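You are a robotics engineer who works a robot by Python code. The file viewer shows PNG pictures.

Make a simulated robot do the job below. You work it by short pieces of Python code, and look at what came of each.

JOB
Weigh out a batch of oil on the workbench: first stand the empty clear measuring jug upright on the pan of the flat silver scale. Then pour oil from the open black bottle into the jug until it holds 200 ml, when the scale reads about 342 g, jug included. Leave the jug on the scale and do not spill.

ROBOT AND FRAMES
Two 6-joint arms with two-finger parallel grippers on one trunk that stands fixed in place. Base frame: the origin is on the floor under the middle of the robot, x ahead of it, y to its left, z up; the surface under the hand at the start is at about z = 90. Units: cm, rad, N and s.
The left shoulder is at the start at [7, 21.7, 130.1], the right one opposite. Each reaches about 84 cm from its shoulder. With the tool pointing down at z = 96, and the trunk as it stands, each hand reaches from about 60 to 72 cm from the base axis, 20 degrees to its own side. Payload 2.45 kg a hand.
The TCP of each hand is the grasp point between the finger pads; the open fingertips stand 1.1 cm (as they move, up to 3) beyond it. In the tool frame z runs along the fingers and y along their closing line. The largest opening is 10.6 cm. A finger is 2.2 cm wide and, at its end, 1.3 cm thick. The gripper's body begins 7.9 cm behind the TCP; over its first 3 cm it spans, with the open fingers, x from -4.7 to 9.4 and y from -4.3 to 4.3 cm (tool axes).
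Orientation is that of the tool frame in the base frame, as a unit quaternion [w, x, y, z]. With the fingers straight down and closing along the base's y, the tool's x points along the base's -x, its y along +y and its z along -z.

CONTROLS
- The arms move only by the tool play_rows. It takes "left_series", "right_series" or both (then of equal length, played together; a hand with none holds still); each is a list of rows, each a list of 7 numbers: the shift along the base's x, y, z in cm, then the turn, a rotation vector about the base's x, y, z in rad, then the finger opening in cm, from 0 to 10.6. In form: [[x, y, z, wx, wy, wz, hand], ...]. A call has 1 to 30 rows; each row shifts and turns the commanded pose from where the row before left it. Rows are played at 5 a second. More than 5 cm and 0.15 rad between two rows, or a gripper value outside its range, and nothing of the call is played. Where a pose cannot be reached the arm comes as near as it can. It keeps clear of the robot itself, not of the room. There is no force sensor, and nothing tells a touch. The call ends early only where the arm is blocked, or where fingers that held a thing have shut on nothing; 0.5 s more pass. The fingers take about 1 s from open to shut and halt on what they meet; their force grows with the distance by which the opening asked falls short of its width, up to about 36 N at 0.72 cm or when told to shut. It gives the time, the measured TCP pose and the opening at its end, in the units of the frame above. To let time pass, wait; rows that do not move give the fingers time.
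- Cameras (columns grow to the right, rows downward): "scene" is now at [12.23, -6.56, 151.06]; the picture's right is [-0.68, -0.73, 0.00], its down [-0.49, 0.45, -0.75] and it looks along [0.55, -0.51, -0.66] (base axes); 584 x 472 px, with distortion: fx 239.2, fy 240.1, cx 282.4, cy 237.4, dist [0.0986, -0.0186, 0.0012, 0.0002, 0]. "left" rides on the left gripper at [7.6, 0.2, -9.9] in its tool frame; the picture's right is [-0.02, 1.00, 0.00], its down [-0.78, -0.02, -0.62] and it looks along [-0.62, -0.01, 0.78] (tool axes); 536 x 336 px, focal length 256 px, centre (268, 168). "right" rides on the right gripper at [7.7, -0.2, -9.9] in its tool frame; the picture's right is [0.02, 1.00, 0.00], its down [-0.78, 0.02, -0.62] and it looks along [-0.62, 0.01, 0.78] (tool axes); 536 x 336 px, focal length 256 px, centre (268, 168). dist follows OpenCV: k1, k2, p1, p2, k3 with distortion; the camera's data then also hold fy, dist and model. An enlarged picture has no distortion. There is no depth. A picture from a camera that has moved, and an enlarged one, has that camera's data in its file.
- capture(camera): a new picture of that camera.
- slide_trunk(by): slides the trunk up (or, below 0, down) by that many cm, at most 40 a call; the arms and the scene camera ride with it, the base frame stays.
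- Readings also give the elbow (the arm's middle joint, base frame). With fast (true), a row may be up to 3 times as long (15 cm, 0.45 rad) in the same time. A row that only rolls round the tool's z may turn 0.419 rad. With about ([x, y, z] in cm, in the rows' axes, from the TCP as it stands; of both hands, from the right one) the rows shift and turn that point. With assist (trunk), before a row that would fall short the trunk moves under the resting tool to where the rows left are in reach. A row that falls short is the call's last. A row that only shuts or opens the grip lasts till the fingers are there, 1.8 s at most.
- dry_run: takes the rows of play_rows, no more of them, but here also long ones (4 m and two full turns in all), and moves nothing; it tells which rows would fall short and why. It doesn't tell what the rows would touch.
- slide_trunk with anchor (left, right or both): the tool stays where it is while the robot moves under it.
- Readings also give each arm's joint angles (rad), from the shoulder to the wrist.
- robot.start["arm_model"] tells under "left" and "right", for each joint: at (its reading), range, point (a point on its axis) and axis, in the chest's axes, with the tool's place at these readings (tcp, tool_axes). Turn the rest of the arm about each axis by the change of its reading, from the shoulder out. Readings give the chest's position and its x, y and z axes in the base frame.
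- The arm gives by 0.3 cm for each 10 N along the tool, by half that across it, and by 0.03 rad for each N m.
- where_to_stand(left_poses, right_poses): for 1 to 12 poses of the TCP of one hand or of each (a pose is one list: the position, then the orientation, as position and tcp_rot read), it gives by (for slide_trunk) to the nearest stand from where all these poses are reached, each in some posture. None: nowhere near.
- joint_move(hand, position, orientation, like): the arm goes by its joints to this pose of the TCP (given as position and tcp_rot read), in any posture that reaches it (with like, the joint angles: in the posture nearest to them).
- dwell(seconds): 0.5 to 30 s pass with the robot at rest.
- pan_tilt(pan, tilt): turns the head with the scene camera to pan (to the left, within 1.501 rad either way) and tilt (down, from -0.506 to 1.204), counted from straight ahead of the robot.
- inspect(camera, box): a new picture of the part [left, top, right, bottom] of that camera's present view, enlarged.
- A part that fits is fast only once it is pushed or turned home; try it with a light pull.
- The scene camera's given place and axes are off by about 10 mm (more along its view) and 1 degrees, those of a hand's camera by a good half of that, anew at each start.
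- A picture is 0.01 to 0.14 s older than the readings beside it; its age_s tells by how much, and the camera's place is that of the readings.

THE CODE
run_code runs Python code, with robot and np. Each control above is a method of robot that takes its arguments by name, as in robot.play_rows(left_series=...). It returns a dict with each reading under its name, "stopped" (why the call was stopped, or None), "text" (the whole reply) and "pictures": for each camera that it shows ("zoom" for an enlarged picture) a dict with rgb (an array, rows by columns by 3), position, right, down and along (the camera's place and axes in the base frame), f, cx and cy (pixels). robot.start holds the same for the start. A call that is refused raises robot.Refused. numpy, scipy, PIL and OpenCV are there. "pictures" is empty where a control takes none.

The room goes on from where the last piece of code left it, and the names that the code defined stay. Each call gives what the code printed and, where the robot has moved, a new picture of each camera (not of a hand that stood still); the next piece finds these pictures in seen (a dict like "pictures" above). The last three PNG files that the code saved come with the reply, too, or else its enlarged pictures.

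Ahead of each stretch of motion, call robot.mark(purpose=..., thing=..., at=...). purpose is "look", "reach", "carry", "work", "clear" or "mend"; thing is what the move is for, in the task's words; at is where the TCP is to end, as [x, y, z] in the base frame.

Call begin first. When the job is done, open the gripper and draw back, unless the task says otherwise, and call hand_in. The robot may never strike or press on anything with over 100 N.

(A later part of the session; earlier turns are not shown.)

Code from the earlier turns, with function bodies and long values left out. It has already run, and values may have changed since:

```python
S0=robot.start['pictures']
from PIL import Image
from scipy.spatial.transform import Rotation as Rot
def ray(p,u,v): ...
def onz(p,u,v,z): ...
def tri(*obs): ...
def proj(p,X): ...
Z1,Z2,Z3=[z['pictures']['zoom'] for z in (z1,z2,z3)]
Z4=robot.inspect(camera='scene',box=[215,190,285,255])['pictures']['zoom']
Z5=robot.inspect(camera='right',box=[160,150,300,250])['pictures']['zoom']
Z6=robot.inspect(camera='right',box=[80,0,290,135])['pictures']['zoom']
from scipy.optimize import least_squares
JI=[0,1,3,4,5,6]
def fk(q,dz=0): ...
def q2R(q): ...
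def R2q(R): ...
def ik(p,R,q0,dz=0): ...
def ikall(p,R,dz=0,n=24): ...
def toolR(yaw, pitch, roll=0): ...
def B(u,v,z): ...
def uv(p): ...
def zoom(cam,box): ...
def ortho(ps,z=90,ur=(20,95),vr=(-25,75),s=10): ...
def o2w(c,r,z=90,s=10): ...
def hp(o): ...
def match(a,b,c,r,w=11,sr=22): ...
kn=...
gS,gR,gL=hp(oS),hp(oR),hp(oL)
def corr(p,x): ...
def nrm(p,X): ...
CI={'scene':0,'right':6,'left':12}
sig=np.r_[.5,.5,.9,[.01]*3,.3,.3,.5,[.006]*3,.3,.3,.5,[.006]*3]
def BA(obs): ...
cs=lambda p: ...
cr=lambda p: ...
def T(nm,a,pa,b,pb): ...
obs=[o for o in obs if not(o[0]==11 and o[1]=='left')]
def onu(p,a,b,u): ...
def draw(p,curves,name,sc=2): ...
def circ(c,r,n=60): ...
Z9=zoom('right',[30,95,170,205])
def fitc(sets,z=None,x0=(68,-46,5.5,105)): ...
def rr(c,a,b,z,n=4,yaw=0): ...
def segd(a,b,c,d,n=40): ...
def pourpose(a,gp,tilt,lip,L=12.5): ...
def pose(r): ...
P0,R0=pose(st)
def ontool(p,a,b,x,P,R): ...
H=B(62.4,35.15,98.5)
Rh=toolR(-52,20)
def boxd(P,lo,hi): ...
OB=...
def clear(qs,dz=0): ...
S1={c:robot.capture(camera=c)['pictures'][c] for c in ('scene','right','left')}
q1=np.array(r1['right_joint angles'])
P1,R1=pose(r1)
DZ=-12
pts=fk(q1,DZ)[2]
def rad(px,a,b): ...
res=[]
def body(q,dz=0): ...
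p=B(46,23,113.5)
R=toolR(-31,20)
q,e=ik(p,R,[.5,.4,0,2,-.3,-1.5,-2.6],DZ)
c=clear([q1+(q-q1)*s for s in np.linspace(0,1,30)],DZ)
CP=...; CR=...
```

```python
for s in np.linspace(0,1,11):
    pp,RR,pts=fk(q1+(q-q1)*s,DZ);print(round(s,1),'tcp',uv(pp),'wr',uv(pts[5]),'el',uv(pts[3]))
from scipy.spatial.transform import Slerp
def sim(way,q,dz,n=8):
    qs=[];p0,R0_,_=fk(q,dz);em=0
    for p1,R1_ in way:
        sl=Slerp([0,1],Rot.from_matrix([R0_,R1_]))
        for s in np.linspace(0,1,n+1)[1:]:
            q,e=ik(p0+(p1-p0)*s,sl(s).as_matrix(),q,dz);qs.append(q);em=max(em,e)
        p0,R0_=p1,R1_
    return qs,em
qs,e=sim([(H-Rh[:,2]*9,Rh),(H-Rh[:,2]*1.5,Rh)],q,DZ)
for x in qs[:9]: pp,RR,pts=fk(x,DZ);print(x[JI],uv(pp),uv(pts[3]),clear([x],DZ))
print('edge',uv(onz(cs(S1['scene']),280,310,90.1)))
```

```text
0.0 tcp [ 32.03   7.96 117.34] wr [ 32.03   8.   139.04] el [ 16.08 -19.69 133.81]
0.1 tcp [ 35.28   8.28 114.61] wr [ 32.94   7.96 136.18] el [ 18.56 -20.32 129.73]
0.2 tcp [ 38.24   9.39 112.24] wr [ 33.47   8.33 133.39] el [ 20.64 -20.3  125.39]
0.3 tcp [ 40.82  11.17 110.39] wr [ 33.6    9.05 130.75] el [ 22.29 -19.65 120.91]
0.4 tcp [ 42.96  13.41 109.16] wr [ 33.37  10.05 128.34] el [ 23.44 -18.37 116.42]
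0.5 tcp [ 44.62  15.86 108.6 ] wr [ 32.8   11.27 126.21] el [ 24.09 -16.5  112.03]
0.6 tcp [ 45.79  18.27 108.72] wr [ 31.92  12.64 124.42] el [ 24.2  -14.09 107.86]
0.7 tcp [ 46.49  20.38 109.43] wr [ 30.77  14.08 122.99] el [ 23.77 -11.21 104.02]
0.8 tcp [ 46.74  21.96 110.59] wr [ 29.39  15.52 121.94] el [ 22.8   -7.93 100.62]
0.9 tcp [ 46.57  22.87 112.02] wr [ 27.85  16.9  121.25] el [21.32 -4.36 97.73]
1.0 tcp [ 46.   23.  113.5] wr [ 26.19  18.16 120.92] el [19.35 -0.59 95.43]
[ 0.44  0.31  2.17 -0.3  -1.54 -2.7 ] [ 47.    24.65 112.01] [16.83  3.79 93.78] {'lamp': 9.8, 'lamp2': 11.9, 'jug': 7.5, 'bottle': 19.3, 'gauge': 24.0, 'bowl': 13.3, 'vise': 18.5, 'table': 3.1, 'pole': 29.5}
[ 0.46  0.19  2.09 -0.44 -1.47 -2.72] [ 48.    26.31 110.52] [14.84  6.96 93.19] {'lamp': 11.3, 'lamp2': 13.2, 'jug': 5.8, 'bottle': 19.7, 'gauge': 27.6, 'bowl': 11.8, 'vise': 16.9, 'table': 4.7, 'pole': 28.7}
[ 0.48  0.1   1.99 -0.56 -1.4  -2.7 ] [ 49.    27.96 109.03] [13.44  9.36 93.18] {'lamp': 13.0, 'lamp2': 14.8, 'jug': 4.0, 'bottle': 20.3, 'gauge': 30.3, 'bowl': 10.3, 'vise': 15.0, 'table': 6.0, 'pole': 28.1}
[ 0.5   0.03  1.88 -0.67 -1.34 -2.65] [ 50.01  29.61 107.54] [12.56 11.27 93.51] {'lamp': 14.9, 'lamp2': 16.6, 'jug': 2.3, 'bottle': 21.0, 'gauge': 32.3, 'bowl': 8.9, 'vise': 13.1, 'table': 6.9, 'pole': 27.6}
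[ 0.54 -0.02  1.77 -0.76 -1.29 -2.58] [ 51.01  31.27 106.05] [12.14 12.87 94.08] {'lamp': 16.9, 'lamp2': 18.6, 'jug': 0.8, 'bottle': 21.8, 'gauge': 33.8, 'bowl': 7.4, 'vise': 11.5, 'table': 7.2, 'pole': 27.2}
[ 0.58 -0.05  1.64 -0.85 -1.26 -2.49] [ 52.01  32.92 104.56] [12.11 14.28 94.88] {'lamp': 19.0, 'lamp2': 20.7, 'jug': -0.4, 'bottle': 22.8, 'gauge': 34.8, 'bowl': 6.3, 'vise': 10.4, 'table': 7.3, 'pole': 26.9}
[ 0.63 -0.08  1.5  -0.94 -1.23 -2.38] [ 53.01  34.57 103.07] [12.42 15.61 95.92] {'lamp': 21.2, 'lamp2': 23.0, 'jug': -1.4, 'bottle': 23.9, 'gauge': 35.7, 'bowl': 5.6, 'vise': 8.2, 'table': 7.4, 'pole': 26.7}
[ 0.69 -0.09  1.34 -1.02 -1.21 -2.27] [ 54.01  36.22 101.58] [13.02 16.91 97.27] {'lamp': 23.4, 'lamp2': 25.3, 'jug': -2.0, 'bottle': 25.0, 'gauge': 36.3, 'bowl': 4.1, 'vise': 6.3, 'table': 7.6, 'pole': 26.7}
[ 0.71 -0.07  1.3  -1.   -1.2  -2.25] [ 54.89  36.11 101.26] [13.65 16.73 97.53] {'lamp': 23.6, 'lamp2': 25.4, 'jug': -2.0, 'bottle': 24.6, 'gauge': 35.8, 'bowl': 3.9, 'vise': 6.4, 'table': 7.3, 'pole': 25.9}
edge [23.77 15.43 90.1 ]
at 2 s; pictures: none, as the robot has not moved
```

```python
OB['table']=([23.8,-90,80],[93,71,90.1]);OB.pop('jug',None)
JUG=[61.5,26.05,104.5]
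def clear(qs,dz=0):
    out={k:99 for k in OB};out['jug']=99
    for q in qs:
        P,r=body(q,dz)
        for k in OB: out[k]=min(out[k],round(float((boxd(P,*OB[k])-r).min()),1))
        d=np.hypot(np.maximum(np.hypot(P[:,0]-JUG[0],P[:,1]-JUG[1])-6,0),np.maximum(P[:,2]-JUG[2],0))-r
        out['jug']=min(out['jug'],round(float(d.min()),1))
    return out
res=[];rng=np.random.default_rng(1)
for k in range(500):
    u,v,z,yaw,pit=rng.uniform([42,24,110,-60,15],[54,38,122,-30,35])
    p=B(u,v,z);R=toolR(yaw,pit);q,e=ik(p,R,[.5,-.1,0,2,-.8,-1.5,-2.7],DZ)
    if e>.05 or q[1]<-.15 or q[6]<-2.92 or q[5]<-1.95: continue
    qs=[q1+(q-q1)*s for s in np.linspace(0,1,16)];c=clear(qs,DZ)
    T_=np.array([fk(x,DZ)[0] for x in qs]);d=(p-P1)/np.linalg.norm(p-P1)
    res.append((min(c.values()),np.round([u,v,z,yaw,pit]),q[JI],np.linalg.norm(np.cross(T_-P1,d),axis=1).max().round(1),{k:c[k] for k in('table','jug','lamp','lamp2','bottle')}))
res.sort(key=lambda r:-r[0])
for r in res[:10]: print(r)
```

```text
(5.2, array([ 54.,  32., 119., -48.,  19.]), array([ 0.92, -0.01,  1.57, -0.81, -1.44, -2.67]), np.float64(15.2), {'table': 6.2, 'jug': 5.2, 'lamp': 5.2, 'lamp2': 6.2, 'bottle': 8.6})
(4.9, array([ 53.,  29., 119., -58.,  18.]), array([ 0.91, -0.01,  1.57, -0.95, -1.51, -2.59]), np.float64(15.4), {'table': 6.1, 'jug': 6.5, 'lamp': 4.9, 'lamp2': 6.2, 'bottle': 6.8})
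(4.9, array([ 52.,  27., 116., -57.,  25.]), array([ 0.84,  0.03,  1.68, -0.84, -1.64, -2.63]), np.float64(13.1), {'table': 5.1, 'jug': 4.9, 'lamp': 5.2, 'lamp2': 7.0, 'bottle': 8.6})
(4.9, array([ 54.,  28., 116., -41.,  29.]), array([ 0.84,  0.2 ,  1.72, -0.42, -1.62, -2.74]), np.float64(10.4), {'table': 5.7, 'jug': 5.4, 'lamp': 4.9, 'lamp2': 6.6, 'bottle': 10.9})
(4.9, array([ 52.,  25., 117., -59.,  25.]), array([ 0.83,  0.08,  1.73, -0.83, -1.67, -2.64]), np.float64(11.7), {'table': 5.0, 'jug': 6.1, 'lamp': 4.9, 'lamp2': 5.8, 'bottle': 8.5})
(4.9, array([ 53.,  24., 116., -39.,  30.]), array([ 0.77,  0.35,  1.85, -0.24, -1.71, -2.73]), np.float64(7.8), {'table': 5.1, 'jug': 6.3, 'lamp': 4.9, 'lamp2': 5.5, 'bottle': 12.1})
(4.9, array([ 53.,  35., 119., -37.,  21.]), array([ 0.92,  0.  ,  1.63, -0.59, -1.45, -2.79]), np.float64(14.2), {'table': 6.2, 'jug': 4.9, 'lamp': 5.0, 'lamp2': 6.5, 'bottle': 11.4})
(4.8, array([ 51.,  29., 118., -49.,  23.]), array([ 0.83,  0.01,  1.75, -0.75, -1.57, -2.73]), np.float64(12.5), {'table': 4.8, 'jug': 5.6, 'lamp': 5.1, 'lamp2': 6.4, 'bottle': 11.1})
(4.8, array([ 54.,  26., 117., -59.,  17.]), array([ 0.82,  0.04,  1.65, -0.92, -1.5 , -2.58]), np.float64(13.1), {'table': 4.8, 'jug': 6.1, 'lamp': 5.3, 'lamp2': 6.6, 'bottle': 7.3})
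(4.8, array([ 52.,  29., 116., -36.,  29.]), array([ 0.82,  0.21,  1.8 , -0.34, -1.65, -2.8 ]), np.float64(9.8), {'table': 5.4, 'jug': 5.7, 'lamp': 4.8, 'lamp2': 6.1, 'bottle': 12.8})
at 2 s; pictures: none, as the robot has not moved
```

```python
p=B(53,30,116.5);R=toolR(-44,24);q,e=ik(p,R,[.8,.1,0,1.7,-.6,-1.5,-2.7],DZ)
c=clear([q1+(q-q1)*s for s in np.linspace(0,1,30)],DZ);print(q,e,c)
assert min(c.values())>4 and e<.05
robot.mark(purpose='reach',thing='clear measuring jug',at=list(H-Rh[:,2]*1.5))
r=robot.joint_move(hand='right',position=list(p),orientation=R2q(R),like=list(q));print(r['text'])
CP,CR=p,R
print(CP,R2q(CR))
```

```text
[ 0.83  0.08  0.    1.71 -0.61 -1.54 -2.73] 2.8644540329684373e-14 {'lamp': 5.1, 'lamp2': 7.0, 'bottle': 10.8, 'gauge': 7.4, 'bowl': 11.0, 'vise': 18.0, 'table': 5.1, 'pole': 19.2, 'jug': 5.2}
Traceback (most recent call last):
  File "code19", line 6, in <module>
    r=robot.joint_move(hand='right',position=list(p),orientation=R2q(R),like=list(q));print(r['text'])
Refused: it found no way there; nothing moved
at 2 s; pictures: scene
```

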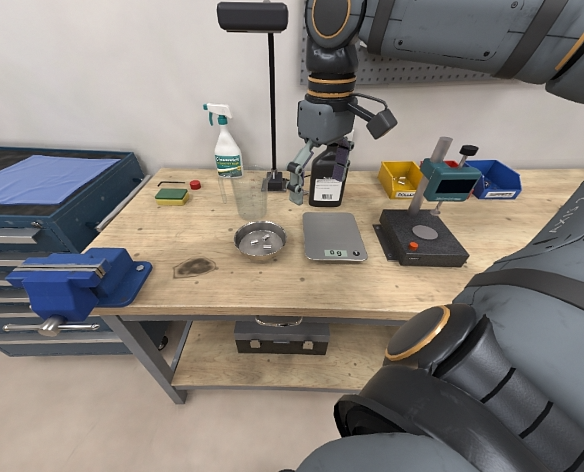

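```python
print('dip',116.5-min(fk(q1+(q-q1)*s,DZ)[0][2] for s in np.linspace(0,1,30)))
res=[];rng=np.random.default_rng(2)
for k in range(900):
    u,v,z,yaw,pit=rng.uniform([45,21,109,-55,12],[56,36,118,-25,35])
    p=B(u,v,z);R=toolR(yaw,pit);q,e=ik(p,R,[.5,-.1,0,2,-.8,-1.5,-2.7],DZ)
    if e>.05 or q[1]<-.1 or q[6]<-2.88 or q[5]<-1.9: continue
    qs=[q1+(q-q1)*s for s in np.linspace(0,1,16)]
    T_=np.array([fk(x,DZ)[0] for x in qs]);dip=min(z,117.1)-T_[:,2].min()
    if dip>4.2: continue
    c=clear(qs,DZ)
    res.append((min(c.values()),np.round([u,v,z,yaw,pit],1),q[JI],dip.round(1),{k:c[k] for k in('table','jug','lamp','lamp2','bottle')}))
res.sort(key=lambda r:-r[0])
for r in res[:12]: print(r)
```

```text
dip 3.784005020634339
(5.8, array([ 47.3,  21.1, 113.2, -27.5,  26.2]), array([ 0.42,  0.83,  2.22,  0.26, -1.62, -2.43]), np.float64(3.4), {'table': 6.0, 'jug': 8.0, 'lamp': 5.8, 'lamp2': 9.1, 'bottle': 16.6})
(5.7, array([ 46.3,  21.1, 112. , -25. ,  16. ]), array([ 0.16,  1.08,  2.32,  0.17, -1.35, -2.13]), np.float64(4.0), {'table': 9.7, 'jug': 7.5, 'lamp': 5.7, 'lamp2': 12.4, 'bottle': 17.1})
(5.5, array([ 50.4,  21. , 111.7, -26.8,  28.8]), array([ 0.44,  0.85,  2.1 ,  0.32, -1.54, -2.46]), np.float64(1.7), {'table': 6.4, 'jug': 5.5, 'lamp': 5.5, 'lamp2': 9.0, 'bottle': 13.9})
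(5.5, array([ 51.4,  21.2, 113.1, -25.6,  21. ]), array([ 0.36,  0.93,  2.12,  0.28, -1.37, -2.39]), np.float64(2.7), {'table': 7.5, 'jug': 5.8, 'lamp': 5.5, 'lamp2': 8.6, 'bottle': 13.1})
(5.3, array([ 54.1,  28.2, 116.8, -54.1,  22.5]), array([ 0.87,  0.06,  1.62, -0.79, -1.55, -2.63]), np.float64(3.9), {'table': 5.7, 'jug': 5.5, 'lamp': 5.3, 'lamp2': 6.8, 'bottle': 7.8})
(5.2, array([ 53.6,  31.1, 117.5, -45.9,  23.4]), array([ 0.89,  0.05,  1.63, -0.68, -1.52, -2.71]), np.float64(3.9), {'table': 5.9, 'jug': 5.3, 'lamp': 5.2, 'lamp2': 6.7, 'bottle': 9.6})
(5.2, array([ 52.1,  23.3, 113.5, -28. ,  32.3]), array([ 0.64,  0.6 ,  1.95,  0.17, -1.67, -2.68]), np.float64(1.6), {'table': 5.2, 'jug': 5.6, 'lamp': 5.3, 'lamp2': 6.9, 'bottle': 13.3})
(5.1, array([ 54.9,  22.7, 113.4, -28.8,  25.9]), array([ 0.59,  0.66,  1.92,  0.15, -1.49, -2.63]), np.float64(1.4), {'table': 5.1, 'jug': 5.2, 'lamp': 5.2, 'lamp2': 7.3, 'bottle': 11.1})
(5.1, array([ 55.9,  31. , 117.3, -28.6,  20.3]), array([ 0.8 ,  0.28,  1.72, -0.21, -1.39, -2.81]), np.float64(3.1), {'table': 5.5, 'jug': 5.9, 'lamp': 5.1, 'lamp2': 6.0, 'bottle': 12.1})
(5.0, array([ 55.4,  24.7, 114.8, -44.2,  28. ]), array([ 0.79,  0.31,  1.75, -0.36, -1.62, -2.69]), np.float64(1.8), {'table': 5.3, 'jug': 5.6, 'lamp': 5.0, 'lamp2': 6.5, 'bottle': 10.0})
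(5.0, array([ 49.9,  22.8, 114.9, -35.2,  34.9]), array([ 0.73,  0.45,  1.98, -0.04, -1.85, -2.71]), np.float64(2.6), {'table': 5.0, 'jug': 7.2, 'lamp': 5.2, 'lamp2': 5.5, 'bottle': 14.5})
(5.0, array([ 54.4,  28.1, 115.7, -48.2,  22.7]), array([ 0.82,  0.12,  1.68, -0.64, -1.52, -2.67]), np.float64(3.1), {'table': 5.0, 'jug': 5.2, 'lamp': 5.3, 'lamp2': 7.3, 'bottle': 9.4})
at 2 s; pictures: none, as the robot has not moved
```

```python
def dr(p,R):
    t=robot.dry_run(right_series=[list(p-P1)+list(Rot.from_matrix(R@R1.T).as_rotvec())+[10.6]])['text']
    return t[t.find('rad;')+4:t.find('; with assist')]
for t in [(53,30,116.5,-44,24),(47.3,21.1,113.2,-27.5,26),(52,23.3,113.5,-28,32),(55,24.7,114.8,-44,28),(50.4,21,111.7,-27,29),(54,36.2,101.6,-52,20),(57,35.8,100.5,-52,20),(61,35.3,99,-52,20),(54,35,101.6,-42,20),(61,35,99,-42,20)]:
    p=B(*t[:3]);R=toolR(*t[3:]);q,e=ik(p,R,[.5,-.1,0,2,-.8,-1.5,-2.7],DZ);print(t,q[JI],dr(p,R),robot.where_to_stand(right_poses=[list(p)+R2q(R)])['text'])
```

```text
(53, 30, 116.5, -44, 24) [ 0.83  0.08  1.71 -0.61 -1.54 -2.73]  another posture of the arm reaches the last pose by: 0.0
(47.3, 21.1, 113.2, -27.5, 26) [ 0.42  0.83  2.22  0.26 -1.61 -2.42]  another posture of the arm reaches the last pose by: 0.0
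(52, 23.3, 113.5, -28, 32) [ 0.64  0.6   1.96  0.17 -1.67 -2.67]  another posture of the arm reaches the last pose by: 0.0
(55, 24.7, 114.8, -44, 28) [ 0.78  0.3   1.76 -0.36 -1.63 -2.69]  another posture of the arm reaches the last pose by: 0.0
(50.4, 21, 111.7, -27, 29) [ 0.44  0.84  2.1   0.32 -1.55 -2.47]  another posture of the arm reaches the last pose by: 0.0
(54, 36.2, 101.6, -52, 20) [ 0.69 -0.09  1.34 -1.02 -1.21 -2.27]  another posture of the arm reaches the last pose by: -10.0
(57, 35.8, 100.5, -52, 20) [ 0.74 -0.03  1.22 -0.97 -1.16 -2.22]  another posture of the arm reaches the last pose by: -10.0
(61, 35.3, 99, -52, 20) [ 0.83  0.04  1.02 -0.95 -1.08 -2.13]  another posture of the arm reaches the last pose by: -10.0
(54, 35, 101.6, -42, 20) [ 0.58 -0.01  1.53 -0.78 -1.14 -2.46]  another posture of the arm reaches the last pose by: 0.0
(61, 35, 99, -42, 20) [ 0.72  0.1   1.21 -0.73 -0.98 -2.34]  another posture of the arm reaches the last pose by: -10.0
at 2 s; pictures: scene
```

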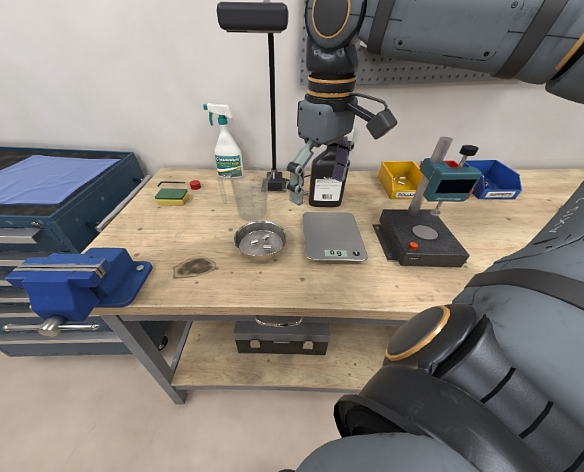

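```python
robot.mark(purpose='reach',thing='clear measuring jug',at=list(H-Rh[:,2]*1.5))
for t in [(53,29,115,-38,29),(53.5,26,114.5,-40,29),(52,24,113.5,-30,32),(50.4,21.5,111.7,-27,29)]:
    p=B(*t[:3]);R=toolR(*t[3:]);q,e=ik(p,R,[.7,.3,0,1.8,-.3,-1.5,-2.7],DZ)
    qs=[q1+(q-q1)*s for s in np.linspace(0,1,30)]
    c=clear(qs,DZ);print(t,q[JI],round(e,3),'dip',round(t[2]-min(fk(x,DZ)[0][2] for x in qs),1),c)
    if min(c.values())<4 or e>.05: continue
    try:
        r=robot.joint_move(hand='right',position=[float(x) for x in p],orientation=[float(x) for x in R2q(R)],like=[float(x) for x in q]);print(r['text']);CP,CR=p,R;print(CP,np.array(R2q(CR)));break
    except robot.Refused as ex: print('refused',ex)
```

```text
(53, 29, 115, -38, 29) [ 0.81  0.19  1.76 -0.38 -1.62 -2.77] 0.0 dip 2.7 {'lamp': 5.0, 'lamp2': 7.2, 'bottle': 12.2, 'gauge': 7.5, 'bowl': 11.0, 'vise': 18.3, 'table': 5.1, 'pole': 20.9, 'jug': 4.8}
refused it found no way there; nothing moved
(53.5, 26, 114.5, -40, 29) [ 0.76  0.28  1.81 -0.32 -1.65 -2.73] 0.0 dip 2.1 {'lamp': 5.0, 'lamp2': 6.9, 'bottle': 11.9, 'gauge': 7.6, 'bowl': 11.3, 'vise': 20.4, 'table': 4.7, 'pole': 21.1, 'jug': 5.1}
refused it found no way there; nothing moved
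(52, 24, 113.5, -30, 32) [ 0.67  0.52  1.94  0.07 -1.69 -2.7 ] 0.0 dip 1.8 {'lamp': 5.2, 'lamp2': 7.0, 'bottle': 13.5, 'gauge': 7.9, 'bowl': 11.3, 'vise': 21.2, 'table': 4.6, 'pole': 24.3, 'jug': 5.4}
refused it found no way there; nothing moved
(50.4, 21.5, 111.7, -27, 29) [ 0.46  0.79  2.09  0.28 -1.56 -2.5 ] 0.0 dip 1.7 {'lamp': 5.5, 'lamp2': 9.0, 'bottle': 14.1, 'gauge': 8.5, 'bowl': 10.0, 'vise': 22.3, 'table': 5.6, 'pole': 26.0, 'jug': 5.4}
clock: 4.9
left_position: [40.26, 33.64, 116.89]
left_tcp_rot: [-0.001, 0.0, 1.0, -0.001]
left_gripper_width: 10.61
left_joint angles: [0.073, 2.557, 0.0, 1.909, 2.545, -1.361, 0.188]
left_elbow: [8.09, 38.12, 143.08]
right_position: [57.89, -41.92, 111.75]
right_tcp_rot: [0.12, 0.837, -0.203, 0.493]
right_gripper_width: 10.6
right_joint angles: [-0.206, 2.337, 0.0, 2.103, 0.792, -0.787, -1.276]
right_elbow: [14.1, -43.0, 137.49]
trunk travel left (down, up): [-65.4, 28.6]
chest position: [0.27, 0.04, 118.13]
chest axes: [[1.0, 0.0, -0.0022], [0.0, 1.0, 0.0002], [0.0022, -0.0002, 1.0]]
head pan, tilt: [-0.752, 0.724]
[ 57.95 -41.87 111.7 ] [ 0.12  0.84 -0.2   0.49]
at 5 s; pictures: scene, right
```

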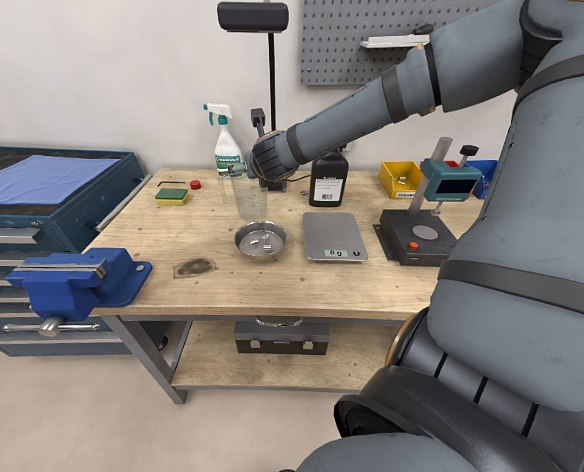

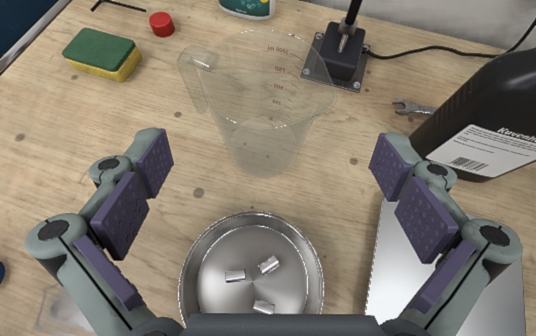

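```python
r2=r;q2=np.array(r['right_joint angles']);P2,R2=pose(r);S2=dict(seen)
ZH2=zoom('right',[160,15,350,185]);ZB2=zoom('right',[376,40,536,190])
MR2=[zoom('right',[x,y,x+268,y+168]) for x in (0,134,268) for y in (0,84,168)]
MS2=[zoom('scene',[x,y,x+150,y+121]) for x in (90,230,300) for y in (150,220)]
print(fk(q2,DZ)[0],P2)
for t in [(53,29,115,-38,29),(52,32,112,-40,25),(50,33,108,-40,25),(52,35,105,-45,22),(46,30,110,-35,25),(50.4,21.5,111.7,-27,29),(46,21,112,-25,16)]:
    p=B(*t[:3]);R=toolR(*t[3:]);q,e=ik(p,R,[.7,.3,0,1.8,-.3,-1.5,-2.7],DZ)
    qs=[q2+(q-q2)*s for s in np.linspace(0,1,31)]
    T_=np.array([fk(x,DZ)[0] for x in qs])
    print(t,q[JI],'mid',uv(T_[15]),'minz',T_[:,2].min().round(1),clear(qs,DZ))
Image.fromarray(ortho(MR2)).save('a.png');draw(ZH2,[],'b.png');draw(ZB2,[],'c.png')
```

```text
[ 57.62 -41.82 111.88] [ 57.89 -41.92 111.75]
(53, 29, 115, -38, 29) [ 0.81  0.19  1.76 -0.38 -1.62 -2.77] mid [ 59.87  11.52 118.07] minz 111.9 {'lamp': 4.2, 'lamp2': 5.0, 'bottle': 4.9, 'gauge': 8.2, 'bowl': 11.2, 'vise': 18.3, 'table': 4.3, 'pole': 16.5, 'jug': 5.9}
(52, 32, 112, -40, 25) [ 0.73  0.05  1.74 -0.58 -1.47 -2.72] mid [ 60.26  12.88 115.98] minz 111.0 {'lamp': 5.3, 'lamp2': 5.7, 'bottle': 3.5, 'gauge': 8.2, 'bowl': 10.4, 'vise': 13.7, 'table': 2.5, 'pole': 15.9, 'jug': 3.8}
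(50, 33, 108, -40, 25) [ 0.62 -0.03  1.77 -0.66 -1.4  -2.69] mid [ 59.48  14.27 113.25] minz 107.3 {'lamp': 6.7, 'lamp2': 6.7, 'bottle': 3.6, 'gauge': 8.4, 'bowl': 8.7, 'vise': 10.4, 'table': 2.0, 'pole': 16.7, 'jug': 0.1}
(52, 35, 105, -45, 22) [ 0.63 -0.08  1.59 -0.83 -1.27 -2.51] mid [ 62.26  12.13 113.07] minz 104.1 {'lamp': 6.0, 'lamp2': 6.2, 'bottle': 0.5, 'gauge': 7.7, 'bowl': 5.9, 'vise': 8.8, 'table': 1.9, 'pole': 14.1, 'jug': -2.0}
(46, 30, 110, -35, 25) [ 0.53 -0.01  2.03 -0.56 -1.51 -2.82] mid [ 55.28  17.21 112.24] minz 109.5 {'lamp': 8.2, 'lamp2': 8.0, 'bottle': 7.9, 'gauge': 9.0, 'bowl': 10.8, 'vise': 12.8, 'table': 2.1, 'pole': 20.8, 'jug': 3.1}
(50.4, 21.5, 111.7, -27, 29) [ 0.46  0.79  2.09  0.28 -1.56 -2.5 ] mid [ 53.63  15.51 113.91] minz 111.7 {'lamp': 7.3, 'lamp2': 7.2, 'bottle': 9.2, 'gauge': 9.0, 'bowl': 12.7, 'vise': 22.3, 'table': 5.6, 'pole': 22.6, 'jug': 5.5}
(46, 21, 112, -25, 16) [ 0.14  1.11  2.33  0.18 -1.35 -2.09] mid [ 49.25  19.41 110.87] minz 110.9 {'lamp': 9.0, 'lamp2': 8.9, 'bottle': 13.3, 'gauge': 10.0, 'bowl': 12.1, 'vise': 21.8, 'table': 10.6, 'pole': 26.1, 'jug': 5.9}
at 5 s; pictures: a.png, b.png, c.png
```

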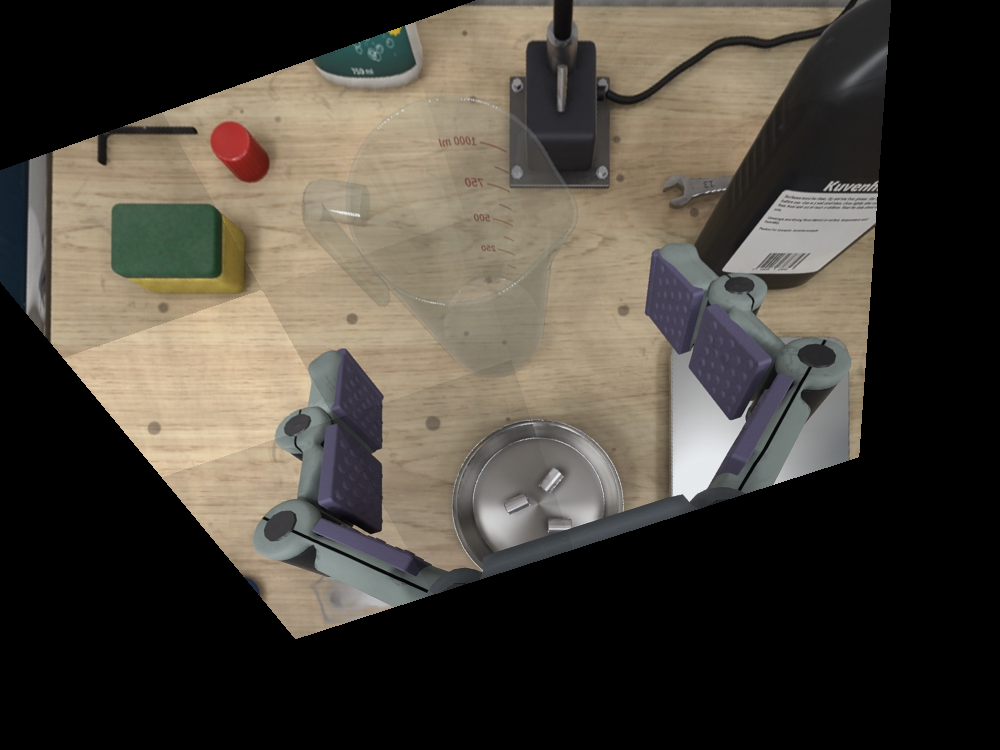

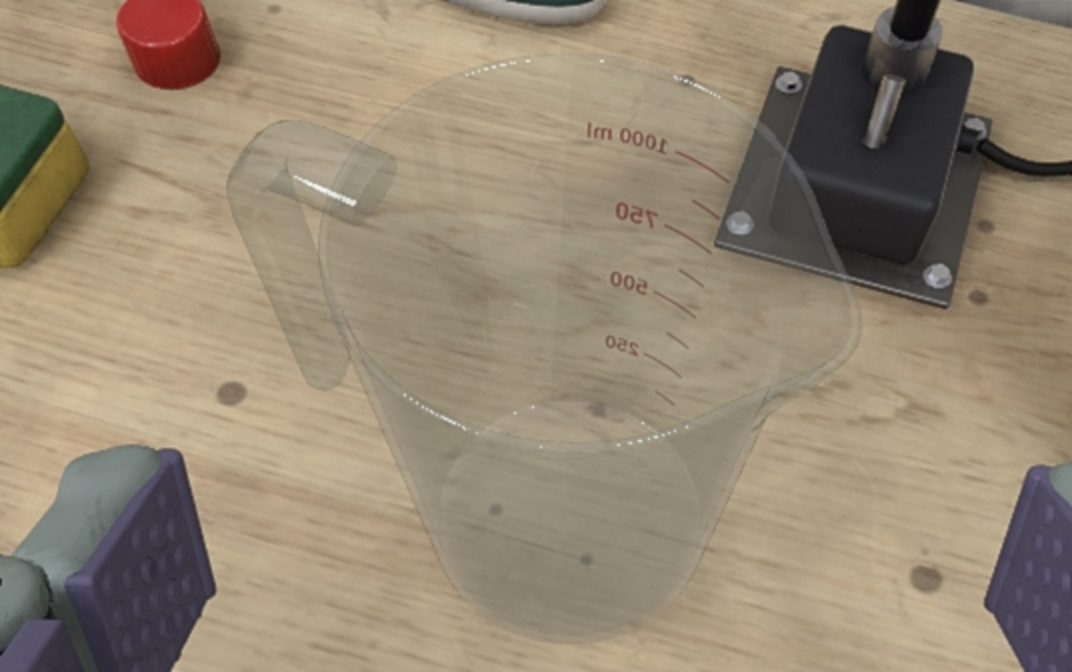

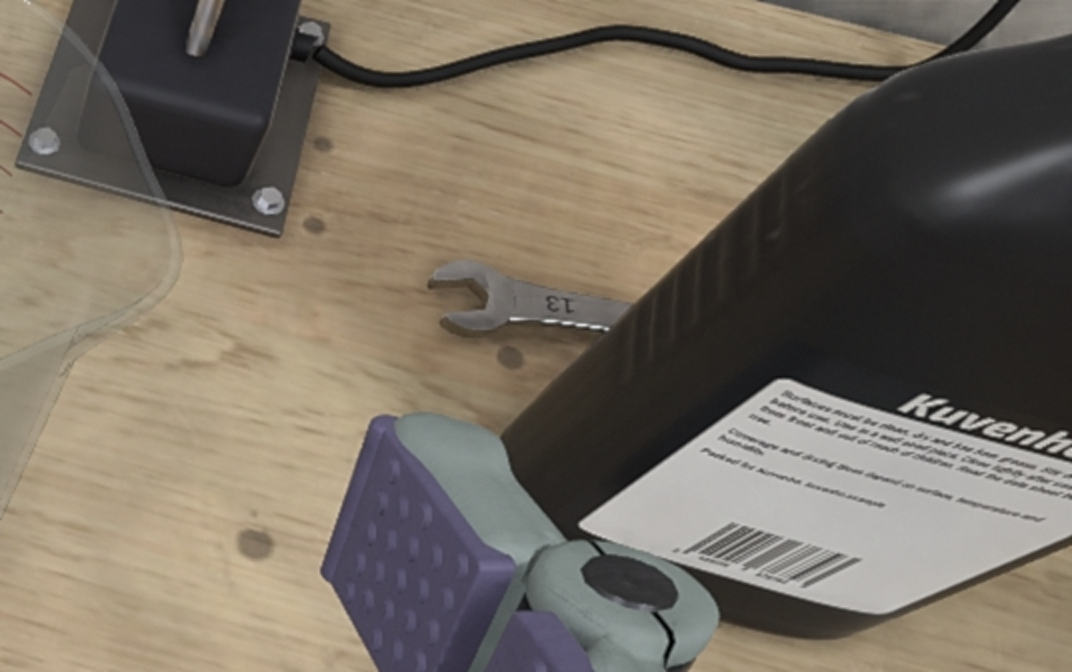

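```python
gR2,gS2=hp(ortho(MR2)),hp(ortho(MS2))
for i,(c,r_) in enumerate(kn):
    if i==15: continue
    for nm,g in (('right',gR2),('scene',gS2)):
        m=match(gS,g,c,r_,20 if i==17 else 11)
        ex=np.array([10,-13]) if nm=='right' else np.zeros(2)
        if m and m[2]>0.9 and np.linalg.norm(np.array(m[:2])-[c,r_]-ex)<9: obs.append((i,nm,S2[nm],o2w(m[0],m[1])));print(i,nm,np.array(m)-[c,r_,0])
def BA(obs):
    n=len(kn)
    def f(x):
        P=np.c_[x[19:].reshape(-1,2),np.full(n,x[18])]
        pr=corr(S0['right'],x[6:12])
        a,b,c_,d=[ontool(pr,*q,1.1,P0,R0) for q in [(165,129),(381,133),(53,230),(494,235)]]
        return np.r_[np.concatenate([(nrm(corr(p,x[CI[c]:CI[c]+6]),P[i])-nrm(p,X))/0.0025 for i,c,p,X in obs]),x[:18]/sig,(x[18]-90)/0.6,(a[1]+b[1])/.12,(c_[1]+d[1])/.12,(b[1]-a[1]-10.7)/.15]
    x0=np.r_[np.zeros(18),90,np.array([o2w(*k)[:2] for k in kn]).ravel()]
    s=least_squares(f,x0)
    sd=np.sqrt(np.diag(np.linalg.inv(s.jac.T@s.jac)))
    print('z',s.x[18],sd[18],'rms',np.sqrt(np.mean(s.fun**2)),'pt sd',sd[19+24:19+26],s.fun[-3:])
    for c in CI: print(c,s.x[CI[c]:CI[c]+3],np.degrees(s.x[CI[c]+3:CI[c]+6]))
    return {c:s.x[CI[c]:CI[c]+6] for c in CI},s.x[18],s
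CAL,ZT,sBA=BA(obs)
rim=fitc([(cs(Z4),[(356,265),(380,200),(520,127),(620,112),(700,117),(790,152),(400,345),(520,390),(610,396),(720,373)]),(cr(Z5),[(298,430),(365,540),(495,582),(600,570),(690,460),(625,368),(565,338),(455,324)]),(cr(ZH2),[(320,260),(370,130),(480,69),(600,58),(700,87),(350,345),(430,410),(540,447),(660,437)])])
base=fitc([(cs(Z4),[(465,735),(520,805),(650,838),(780,808),(848,725)]),(cr(Z5),[(420,125),(470,72),(540,54),(620,74),(680,145)]),(cr(ZH2),[(450,585),(500,628),(570,642),(640,625),(695,575)])],z=ZT+.3)
print(rim,uv([*rim[0][:2],0]),base,uv([*base[0][:2],0]))
def T3(nm,*o):
    X,e=tri(*o);print(nm,uv(X),np.round(e,2));return X
T3('hend',(cs(Z4),144,288),(cr(Z5),353,186),(cr(ZH2),162,184))
T3('spout',(cs(Z4),456,135),(cr(Z5),165,165),(cr(ZH2),429,165))
T3('hjunc',(cs(Z4),194,131),(cr(Z5),310,264),(cr(ZH2),188,93))
T3('K',(cs(Z3),258,263),(cr(Z9),300,170),(cr(ZB2),460,204))
T3('bar',(cs(Z3),279,371),(cr(Z2),204,98),(cr(ZB2),386,279))
T3('labTL',(cs(Z3),209,268),(cr(ZB2),389,189));T3('labBL',(cs(Z3),196,388),(cr(ZB2),288,264));T3('labBR',(cs(Z3),352,391),(cr(Z9),269,40),(cr(ZB2),444,308))
T3('dispTL',(cs(Z1),391,384),(cr(Z6),328,111));T3('dispBL',(cs(Z1),392,405),(cr(Z6),347,85));T3('dispTR',(cs(Z1),455,385),(cr(Z6),252,38));T3('dispBR',(cs(Z1),458,406),(cr(Z6),274,10))
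mo=fitc([(cs(Z3),[(548,146),(616,114),(686,150),(616,182)]),(cr(Z9),[(214,565),(260,535),(340,570),(366,610),(320,636),(245,610)])],x0=(55,-68,1.7,111));print('mouth',mo,uv([*mo[0][:2],0]))
res=[];rng=np.random.default_rng(3)
for k in range(500):
    u,v,z,yaw,pit=rng.uniform([46,25,111,-50,15],[55,36,118,-20,35])
    p=B(u,v,z);R=toolR(yaw,pit);q,e=ik(p,R,[.5,-.1,0,2,-.8,-1.5,-2.7],DZ)
    if e>.05 or not 0<q[1]<.5 or q[6]<-2.82 or q[5]<-1.85: continue
    c=clear([q2+(q-q2)*s for s in np.linspace(0,1,16)],DZ)
    res.append((min(c.values()),np.round([u,v,z,yaw,pit],1),q[JI],{k:c[k] for k in('table','jug','lamp','lamp2','bottle')}))
res.sort(key=lambda r:-r[0])
for x in res[:10]: print(x)
```

```text
0 scene [0.83 0.27 0.99]
1 right [  9.29 -15.28   0.98]
1 scene [ 0.46 -0.72  0.99]
2 right [  9.93 -13.81   1.  ]
2 scene [ 0.34 -0.7   0.99]
3 right [  8.35 -14.02   1.  ]
3 scene [ 0.04 -1.13  1.  ]
4 right [  9.51 -12.35   0.99]
4 scene [ 0.2  -1.01  1.  ]
5 scene [ 0.02 -1.36  1.  ]
6 right [ 10.54 -12.08   0.99]
6 scene [ 0.29 -0.59  0.99]
7 scene [ 0.16 -1.13  1.  ]
8 scene [ 0.12 -1.18  0.99]
9 scene [-0.01 -1.36  0.99]
10 scene [ 0.18 -1.25  0.99]
11 scene [ 0.04 -1.27  1.  ]
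12 scene [ 0.08 -0.7   0.96]
13 right [ 10.13 -12.95   0.99]
13 scene [ 0.22 -0.68  0.97]
14 scene [0.78 0.23 0.98]
16 right [ 11.06 -15.94   0.99]
16 scene [0.71 0.02 0.99]
17 scene [ 0.15 -1.1   0.97]
z 89.8195915396788 0.248414029370053 rms 0.2935267426694983 pt sd [0.22 0.13] [ 0.79  0.09 -0.57]
scene [0.3  0.17 0.32] [0.44 0.38 0.26]
right [-0.47  0.2  -0.05] [0.07 0.3  0.05]
left [ 0.05 -0.16 -0.48] [-0.19 -0.37  0.12]
(array([ 69.53, -46.96,   5.95, 104.17]), np.float64(0.06686246411101458)) [62.22 26.03  0.  ] (array([ 69.14, -46.81,   4.96, 105.  ]), np.float64(0.10027559541360728)) [61.83 25.86  0.  ]
hend [63.08 35.34 93.39] [0.13 0.07 0.06]
spout [ 61.36  18.89 104.25] [0.1  0.18 0.21]
hjunc [ 62.62  31.4  103.42] [0.06 0.06 0.09]
K [ 65.46   1.94 101.44] [0.08 0.12 0.06]
bar [65.39  0.11 94.43] [0.07 0.05 0.1 ]
labTL [ 65.93   4.5  100.79] [0.02 0.02]
labBL [65.71  4.54 92.82] [0.04 0.04]
labBR [65.62 -4.22 92.92] [0.09 0.02 0.1 ]
dispTL [41.61  3.33 92.17] [0.03 0.03]
dispBL [39.64  3.29 91.47] [0.04 0.04]
dispTR [41.71 -2.74 92.07] [0.06 0.06]
dispBR [39.53 -2.72 91.69] [0.08 0.08]
mouth (array([ 55.62, -69.6 ,   1.71, 111.04]), np.float64(0.06767348545811346)) [68.25  0.16  0.  ]
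(5.0, array([ 51. ,  27.1, 114.5, -22.2,  33.2]), array([ 0.73,  0.47,  1.91,  0.14, -1.69, -2.8 ]), {'table': 5.2, 'jug': 5.9, 'lamp': 5.0, 'lamp2': 5.7, 'bottle': 7.0})
(4.8, array([ 52.3,  26. , 114.6, -25.6,  30.1]), array([ 0.7 ,  0.49,  1.91,  0.09, -1.63, -2.76]), {'table': 4.8, 'jug': 5.9, 'lamp': 5.0, 'lamp2': 5.7, 'bottle': 7.0})
(4.7, array([ 54. ,  27.2, 113.9, -28.6,  29.8]), array([ 0.73,  0.41,  1.82, -0.04, -1.58, -2.78]), {'table': 4.7, 'jug': 5.9, 'lamp': 4.7, 'lamp2': 5.3, 'bottle': 5.3})
(4.7, array([ 52.2,  26.4, 116.3, -26.8,  26.7]), array([ 0.72,  0.45,  1.92,  0.01, -1.61, -2.77]), {'table': 4.7, 'jug': 5.9, 'lamp': 4.8, 'lamp2': 5.2, 'bottle': 7.5})
(4.3, array([ 51.8,  27.1, 115.4, -27.2,  34.3]), array([ 0.8 ,  0.39,  1.85,  0.  , -1.74, -2.81]), {'table': 5.7, 'jug': 5.9, 'lamp': 4.3, 'lamp2': 5.1, 'bottle': 6.4})
(4.2, array([ 50.3,  26.6, 115.9, -41.2,  32.4]), array([ 0.82,  0.19,  1.85, -0.41, -1.78, -2.78]), {'table': 4.4, 'jug': 5.9, 'lamp': 4.2, 'lamp2': 5.1, 'bottle': 6.8})
(4.2, array([ 51.9,  26.8, 114.4, -30.2,  29.4]), array([ 0.71,  0.37,  1.9 , -0.09, -1.65, -2.77]), {'table': 4.2, 'jug': 5.9, 'lamp': 5.1, 'lamp2': 5.7, 'bottle': 6.6})
(4.2, array([ 51.8,  26.3, 114.5, -42.1,  32.5]), array([ 0.8 ,  0.22,  1.81, -0.38, -1.74, -2.74]), {'table': 4.4, 'jug': 5.9, 'lamp': 4.2, 'lamp2': 5.1, 'bottle': 5.9})
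(4.2, array([ 53.1,  28.2, 115.3, -28.5,  31.9]), array([ 0.8 ,  0.35,  1.8 , -0.07, -1.66, -2.82]), {'table': 5.4, 'jug': 5.9, 'lamp': 4.2, 'lamp2': 5.0, 'bottle': 5.6})
(4.1, array([ 52.1,  29.1, 115.1, -29.9,  28.4]), array([ 0.76,  0.28,  1.85, -0.18, -1.61, -2.81]), {'table': 4.1, 'jug': 5.9, 'lamp': 4.8, 'lamp2': 5.4, 'bottle': 6.0})
at 5 s; pictures: none, as the robot has not moved
```

```python
H=B(63.1,35.3,98.3)
robot.mark(purpose='reach',thing='clear measuring jug',at=list(H-Rh[:,2]*1.5))
for t in [(52,28,115.3,-35,31),(52,26.5,114,-28,31)]:
    p=B(*t[:3]);R=toolR(*t[3:]);sol=ikall(p,R,DZ);print(sol)
    if len(sol)!=1: continue
    q=sol[0];c=clear([q2+(q-q2)*s for s in np.linspace(0,1,30)],DZ);print(c)
    if min(c.values())<4: continue
    try:
        r=robot.joint_move(hand='right',position=[float(x) for x in p],orientation=[float(x) for x in R2q(R)],like=[float(x) for x in q]);print(r['text']);CP,CR=p,R;print(CP,np.array(R2q(CR)));break
    except robot.Refused as ex: print('refused',ex)
```

```text
[array([ 0.8 ,  0.25,  0.  ,  1.82, -0.27, -1.69, -2.79])]
{'lamp': 4.3, 'lamp2': 5.1, 'bottle': 5.9, 'gauge': 8.3, 'bowl': 11.4, 'vise': 18.8, 'table': 4.5, 'pole': 17.7, 'jug': 5.9}
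refused it found no way there; nothing moved
[array([ 0.71,  0.42,  0.  ,  1.9 , -0.  , -1.66, -2.77])]
{'lamp': 5.1, 'lamp2': 5.7, 'bottle': 6.5, 'gauge': 8.4, 'bowl': 11.9, 'vise': 19.3, 'table': 4.4, 'pole': 19.1, 'jug': 5.9}
refused it found no way there; nothing moved
at 5 s; pictures: scene
```

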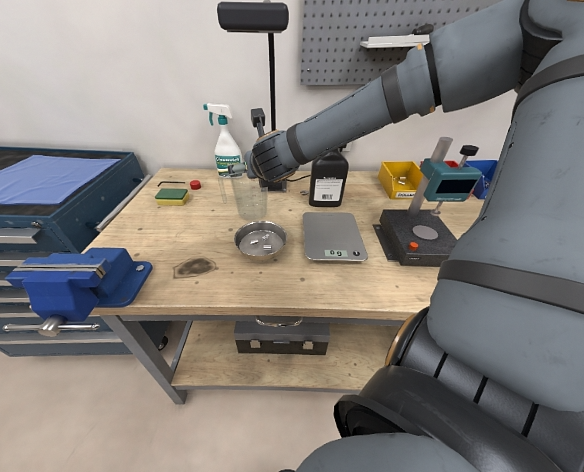

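```python
def rows_from(poses,p0,R0_,g):
    rows=[]
    for i,(p,R) in enumerate(poses):
        rows.append([float(x) for x in np.r_[p-p0,Rot.from_matrix(R@R0_.T).as_rotvec(),g[i] if hasattr(g,'__len__') else g]]);p0,R0_=p,R
    return rows
OFF=P2-fk(q2,DZ)[0]
def ikj1(p,Rref,j1,q0,dz):
    def f(x):
        q=np.array([x[0],j1,0,*x[1:]]);pp,RR,_=fk(q,dz)
        return np.r_[(pp-p),12*Rot.from_matrix(RR@Rref.T).as_rotvec()]
    s=least_squares(f,np.array(q0)[[0,3,4,5,6]]);return np.array([s.x[0],j1,0,*s.x[1:]])
pre=H-Rh[:,2]*9
for n in (6,9,12,15,20):
    q=q2.copy();poses=[];js=np.linspace(q2[1],0.7,n+1)[1:]
    for k,j1 in enumerate(js):
        s=(k+1)/n;q=ikj1(B(50.4+s,21.5+3*s,111.8+2*s),toolR(-27,29),j1,q,DZ);pp,RR,pts=fk(q,DZ);poses.append((pp+OFF,RR))
        if n==9: print(q[JI],uv(pp),uv(pts[3]),uv(pts[5]))
    poses+=[(B(53,31,112),toolR(-42,26)),(pre,Rh)]
    print(n,robot.dry_run(right_series=rows_from(poses,CP,CR,10.6))['text'])
```

```text
6 right hand would fall short: row 7, 8 (row 7: joint 2 at its end (1 is at the shoulder); short by 6.2 cm and 0.279 rad; another posture of the arm reaches the last pose; with assist the robot looks for a place from which the rows are in reach)
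[-0.15  2.16  2.11  0.72 -0.79 -1.4 ] [ 50.42  21.27 111.97] [ 21.15 -13.9  133.94] [ 32.64  13.91 121.99]
[-0.08  1.97  2.12  0.67 -0.82 -1.55] [ 50.37  21.14 112.15] [ 21.89 -16.77 129.53] [ 32.79  12.67 121.64]
[-0.    1.79  2.13  0.65 -0.86 -1.71] [ 50.31  21.11 112.34] [ 22.42 -18.58 124.65] [ 32.88  11.89 121.39]
[ 0.08  1.61  2.13  0.65 -0.93 -1.88] [ 50.31  21.21 112.54] [ 22.83 -19.16 119.53] [ 32.98  11.54 121.31]
[ 0.17  1.43  2.13  0.63 -1.03 -2.05] [ 50.4   21.46 112.75] [ 23.19 -18.4  114.46] [ 33.12  11.61 121.43]
[ 0.27  1.25  2.11  0.6  -1.14 -2.21] [ 50.6   21.87 112.97] [ 23.53 -16.3  109.75] [ 33.32  12.12 121.77]
[ 0.37  1.06  2.09  0.54 -1.27 -2.35] [ 50.87  22.45 113.2 ] [ 23.83 -12.94 105.7 ] [ 33.53  13.1  122.32]
[ 0.47  0.88  2.06  0.44 -1.41 -2.48] [ 51.16  23.16 113.46] [ 23.97  -8.52 102.56] [ 33.68  14.59 123.05]
[ 0.56  0.7   2.02  0.28 -1.54 -2.6 ] [ 51.4   23.98 113.74] [ 23.76  -3.38 100.43] [ 33.67  16.64 123.87]
9 every row is in reach
12 every row is in reach
15 every row is in reach
20 every row is in reach
at 5 s; pictures: scene
```

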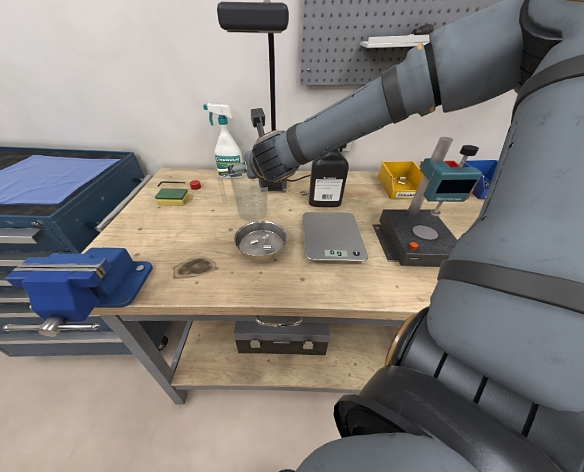

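```python
from scipy.interpolate import PchipInterpolator
def curve(way,n,ease=True,w=None):
    P=np.array([x[0] for x in way]);Rs=[x[1] for x in way]
    rv=np.array([Rot.from_matrix(R@Rs[0].T).as_rotvec() for R in Rs])
    d=np.sqrt(np.linalg.norm(np.diff(P,axis=0),axis=1)**2+(25*np.linalg.norm(np.diff(rv,axis=0),axis=1))**2)+1e-6 if w is None else np.array(w)
    t=np.r_[0,np.cumsum(d)]/d.sum();f=PchipInterpolator(t,np.c_[P,rv]);s=np.linspace(0,1,n+1)[1:]
    if ease: s=0.35*s+0.65*(3*s*s-2*s**3)
    return [(x[:3],Rot.from_rotvec(x[3:]).as_matrix()@Rs[0]) for x in f(s)]
def check(poses,q,dz=None):
    dz=DZ if dz is None else dz;qs=[];em=0
    for p,R in poses:
        q,e=ik(p-OFF,R,q,dz);qs.append(q);em=max(em,e)
    return qs,em
LOG=[]
def play(poses,g,show=True):
    global CP,CR,r,Q
    rows=rows_from(poses,CP,CR,g)
    r=robot.play_rows(right_series=rows);Q=np.array(r['right_joint angles']);P,R=pose(r)
    if r['stopped'] or np.linalg.norm(P-poses[-1][0])>1.2: print('!!',r['text']);CP,CR=P,R
    else: CP,CR=poses[-1]
    if show: print('t',r['clock'],'tcp',uv(P),'err',P-poses[-1][0],np.degrees(Rot.from_matrix(R@poses[-1][1].T).as_rotvec()),'grip',r['right_gripper_width'],'q',Q[JI],'el',uv(r['right_elbow']),'chest',r['chest position'][2])
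    return r
n=12;q=q2.copy();poses=[];qa=[]
for k,j1 in enumerate(np.linspace(q2[1],0.7,n+1)[1:]):
    s=(k+1)/n;q=ikj1(B(50.4+s,21.5+3*s,111.8+2*s),toolR(-27,29),j1,q,DZ);pp,RR,pts=fk(q,DZ);poses.append((pp+OFF,RR));qa.append(q)
p2=curve([poses[-1],(B(53,30,113.5),toolR(-37,28)),(B(53.5,35,109),toolR(-46,24)),(pre,Rh)],12,ease=False)
qs,e=check(p2,q);print(e,clear(qa,DZ),clear(qs,DZ),np.array(qs).min(0))
poses+=p2;g=list(np.linspace(10.6,3,9)[1:])+[3.0]*(len(poses)-8)
t=robot.dry_run(right_series=rows_from(poses,CP,CR,g))['text'];print(t)
if t.startswith('every') and clear(qs,DZ)['table']>3:
    robot.mark(purpose='reach',thing='clear measuring jug',at=list(H-Rh[:,2]*1.5))
    play(poses,g)
```

```text
7.571318237752983e-12 {'lamp': 7.2, 'lamp2': 7.0, 'bottle': 13.6, 'gauge': 9.2, 'bowl': 13.0, 'vise': 21.1, 'table': 5.3, 'pole': 24.9, 'jug': 5.8} {'lamp': 7.2, 'lamp2': 7.3, 'bottle': 16.1, 'gauge': 18.6, 'bowl': 4.0, 'vise': 6.4, 'table': 3.7, 'pole': 24.9, 'jug': 1.4} [ 0.63 -0.09  0.    1.32 -1.01 -1.61 -2.76]
every row is in reach
t 10.3 tcp [ 54.52  36.44 101.63] err [-0.09  0.18  0.25] [ 0.16 -0.04 -0.16] grip 2.96 q [ 0.7  -0.09  1.33 -1.01 -1.21 -2.26] el [13.31 17.35 97.6 ] chest 118.14
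at 10 s; pictures: scene, right
```

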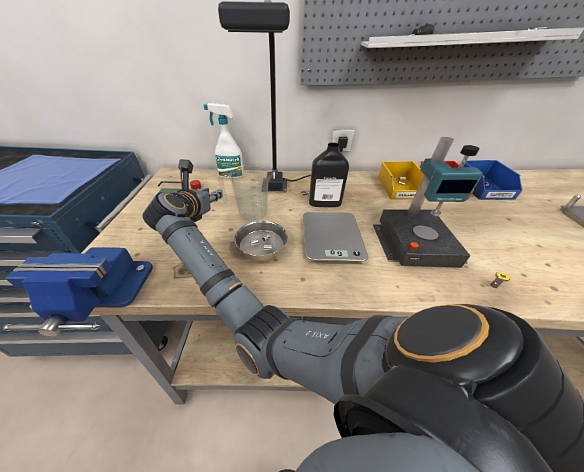

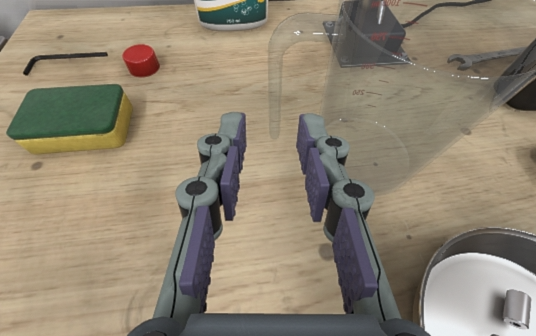

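```python
r3=r;S3=dict(seen);P3,R3=pose(r)
ZH3=zoom('right',[170,0,420,160]);draw(ZH3,[],'a.png')
for nm,q in [('Ltip',(244,113)),('Rtip',(301,114)),('Lkn',(213,140)),('Rkn',(333,142)),('Rknout',(350,146)),('Rkn2out',(375,195))]: print(nm,ontool(cr(S3['right']),*q,1.1,P3,R3))
X=T3('hend',(cs(Z4),144,288),(cr(Z5),353,186),(cr(ZH2),162,184),(cr(S3['right']),275,134));print(R3.T@(X-P3))
X=T3('hcorner',(cs(Z4),120,140),(cr(ZH2),137,83),(cr(S3['right']),280,38));print(R3.T@(X-P3))
print(R3.T@(H-P3),proj(cr(S3['right']),H))
```

```text
Ltip [ 1.1  -1.89  3.06]
Rtip [1.1  1.27 3.09]
Lkn [ 1.1  -3.13  0.22]
Rkn [1.1  2.48 0.25]
Rknout [ 1.1   3.2  -0.07]
Rkn2out [ 1.1   3.29 -3.27]
hend [62.84 35.18 93.64] [0.13 0.08 0.13 0.1 ]
[-4.61  0.18 10.65]
hcorner [ 63.56  35.1  102.24] [0.17 0.13 0.14]
[3.71 0.15 8.37]
[-0.15  0.02  9.27] [[274.82  92.25]]
at 10 s; pictures: a.png
```

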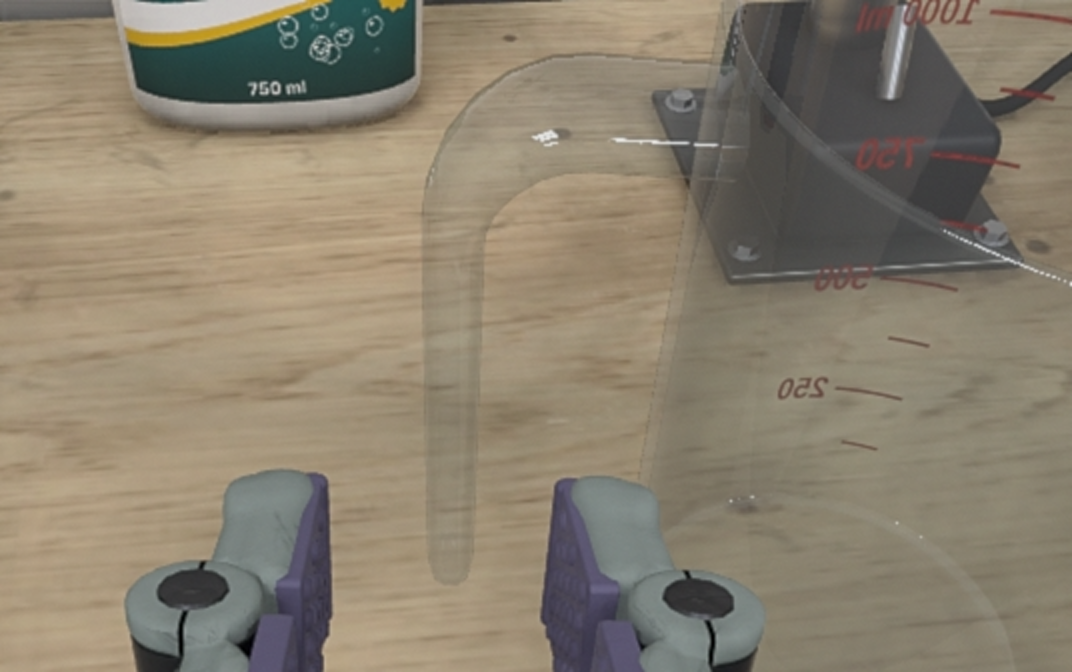

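```python
G=CP+CR@np.array([0,0.25,7.6])
poses=curve([(CP,CR),(G,CR)],6)
robot.mark(purpose='reach',thing='clear measuring jug',at=list(G))
play(poses+[poses[-1]],[3.0]*6+[0.0])
```

```text
t 12.5 tcp [61.65 35.05 98.98] err [-0.19 -0.04  0.2 ] [-0.28  0.35 -0.13] grip 1.01 q [ 0.83  0.05  1.02 -0.94 -1.07 -2.14] el [ 17.84  15.87 100.26] chest 118.14
at 13 s; pictures: scene, right
```

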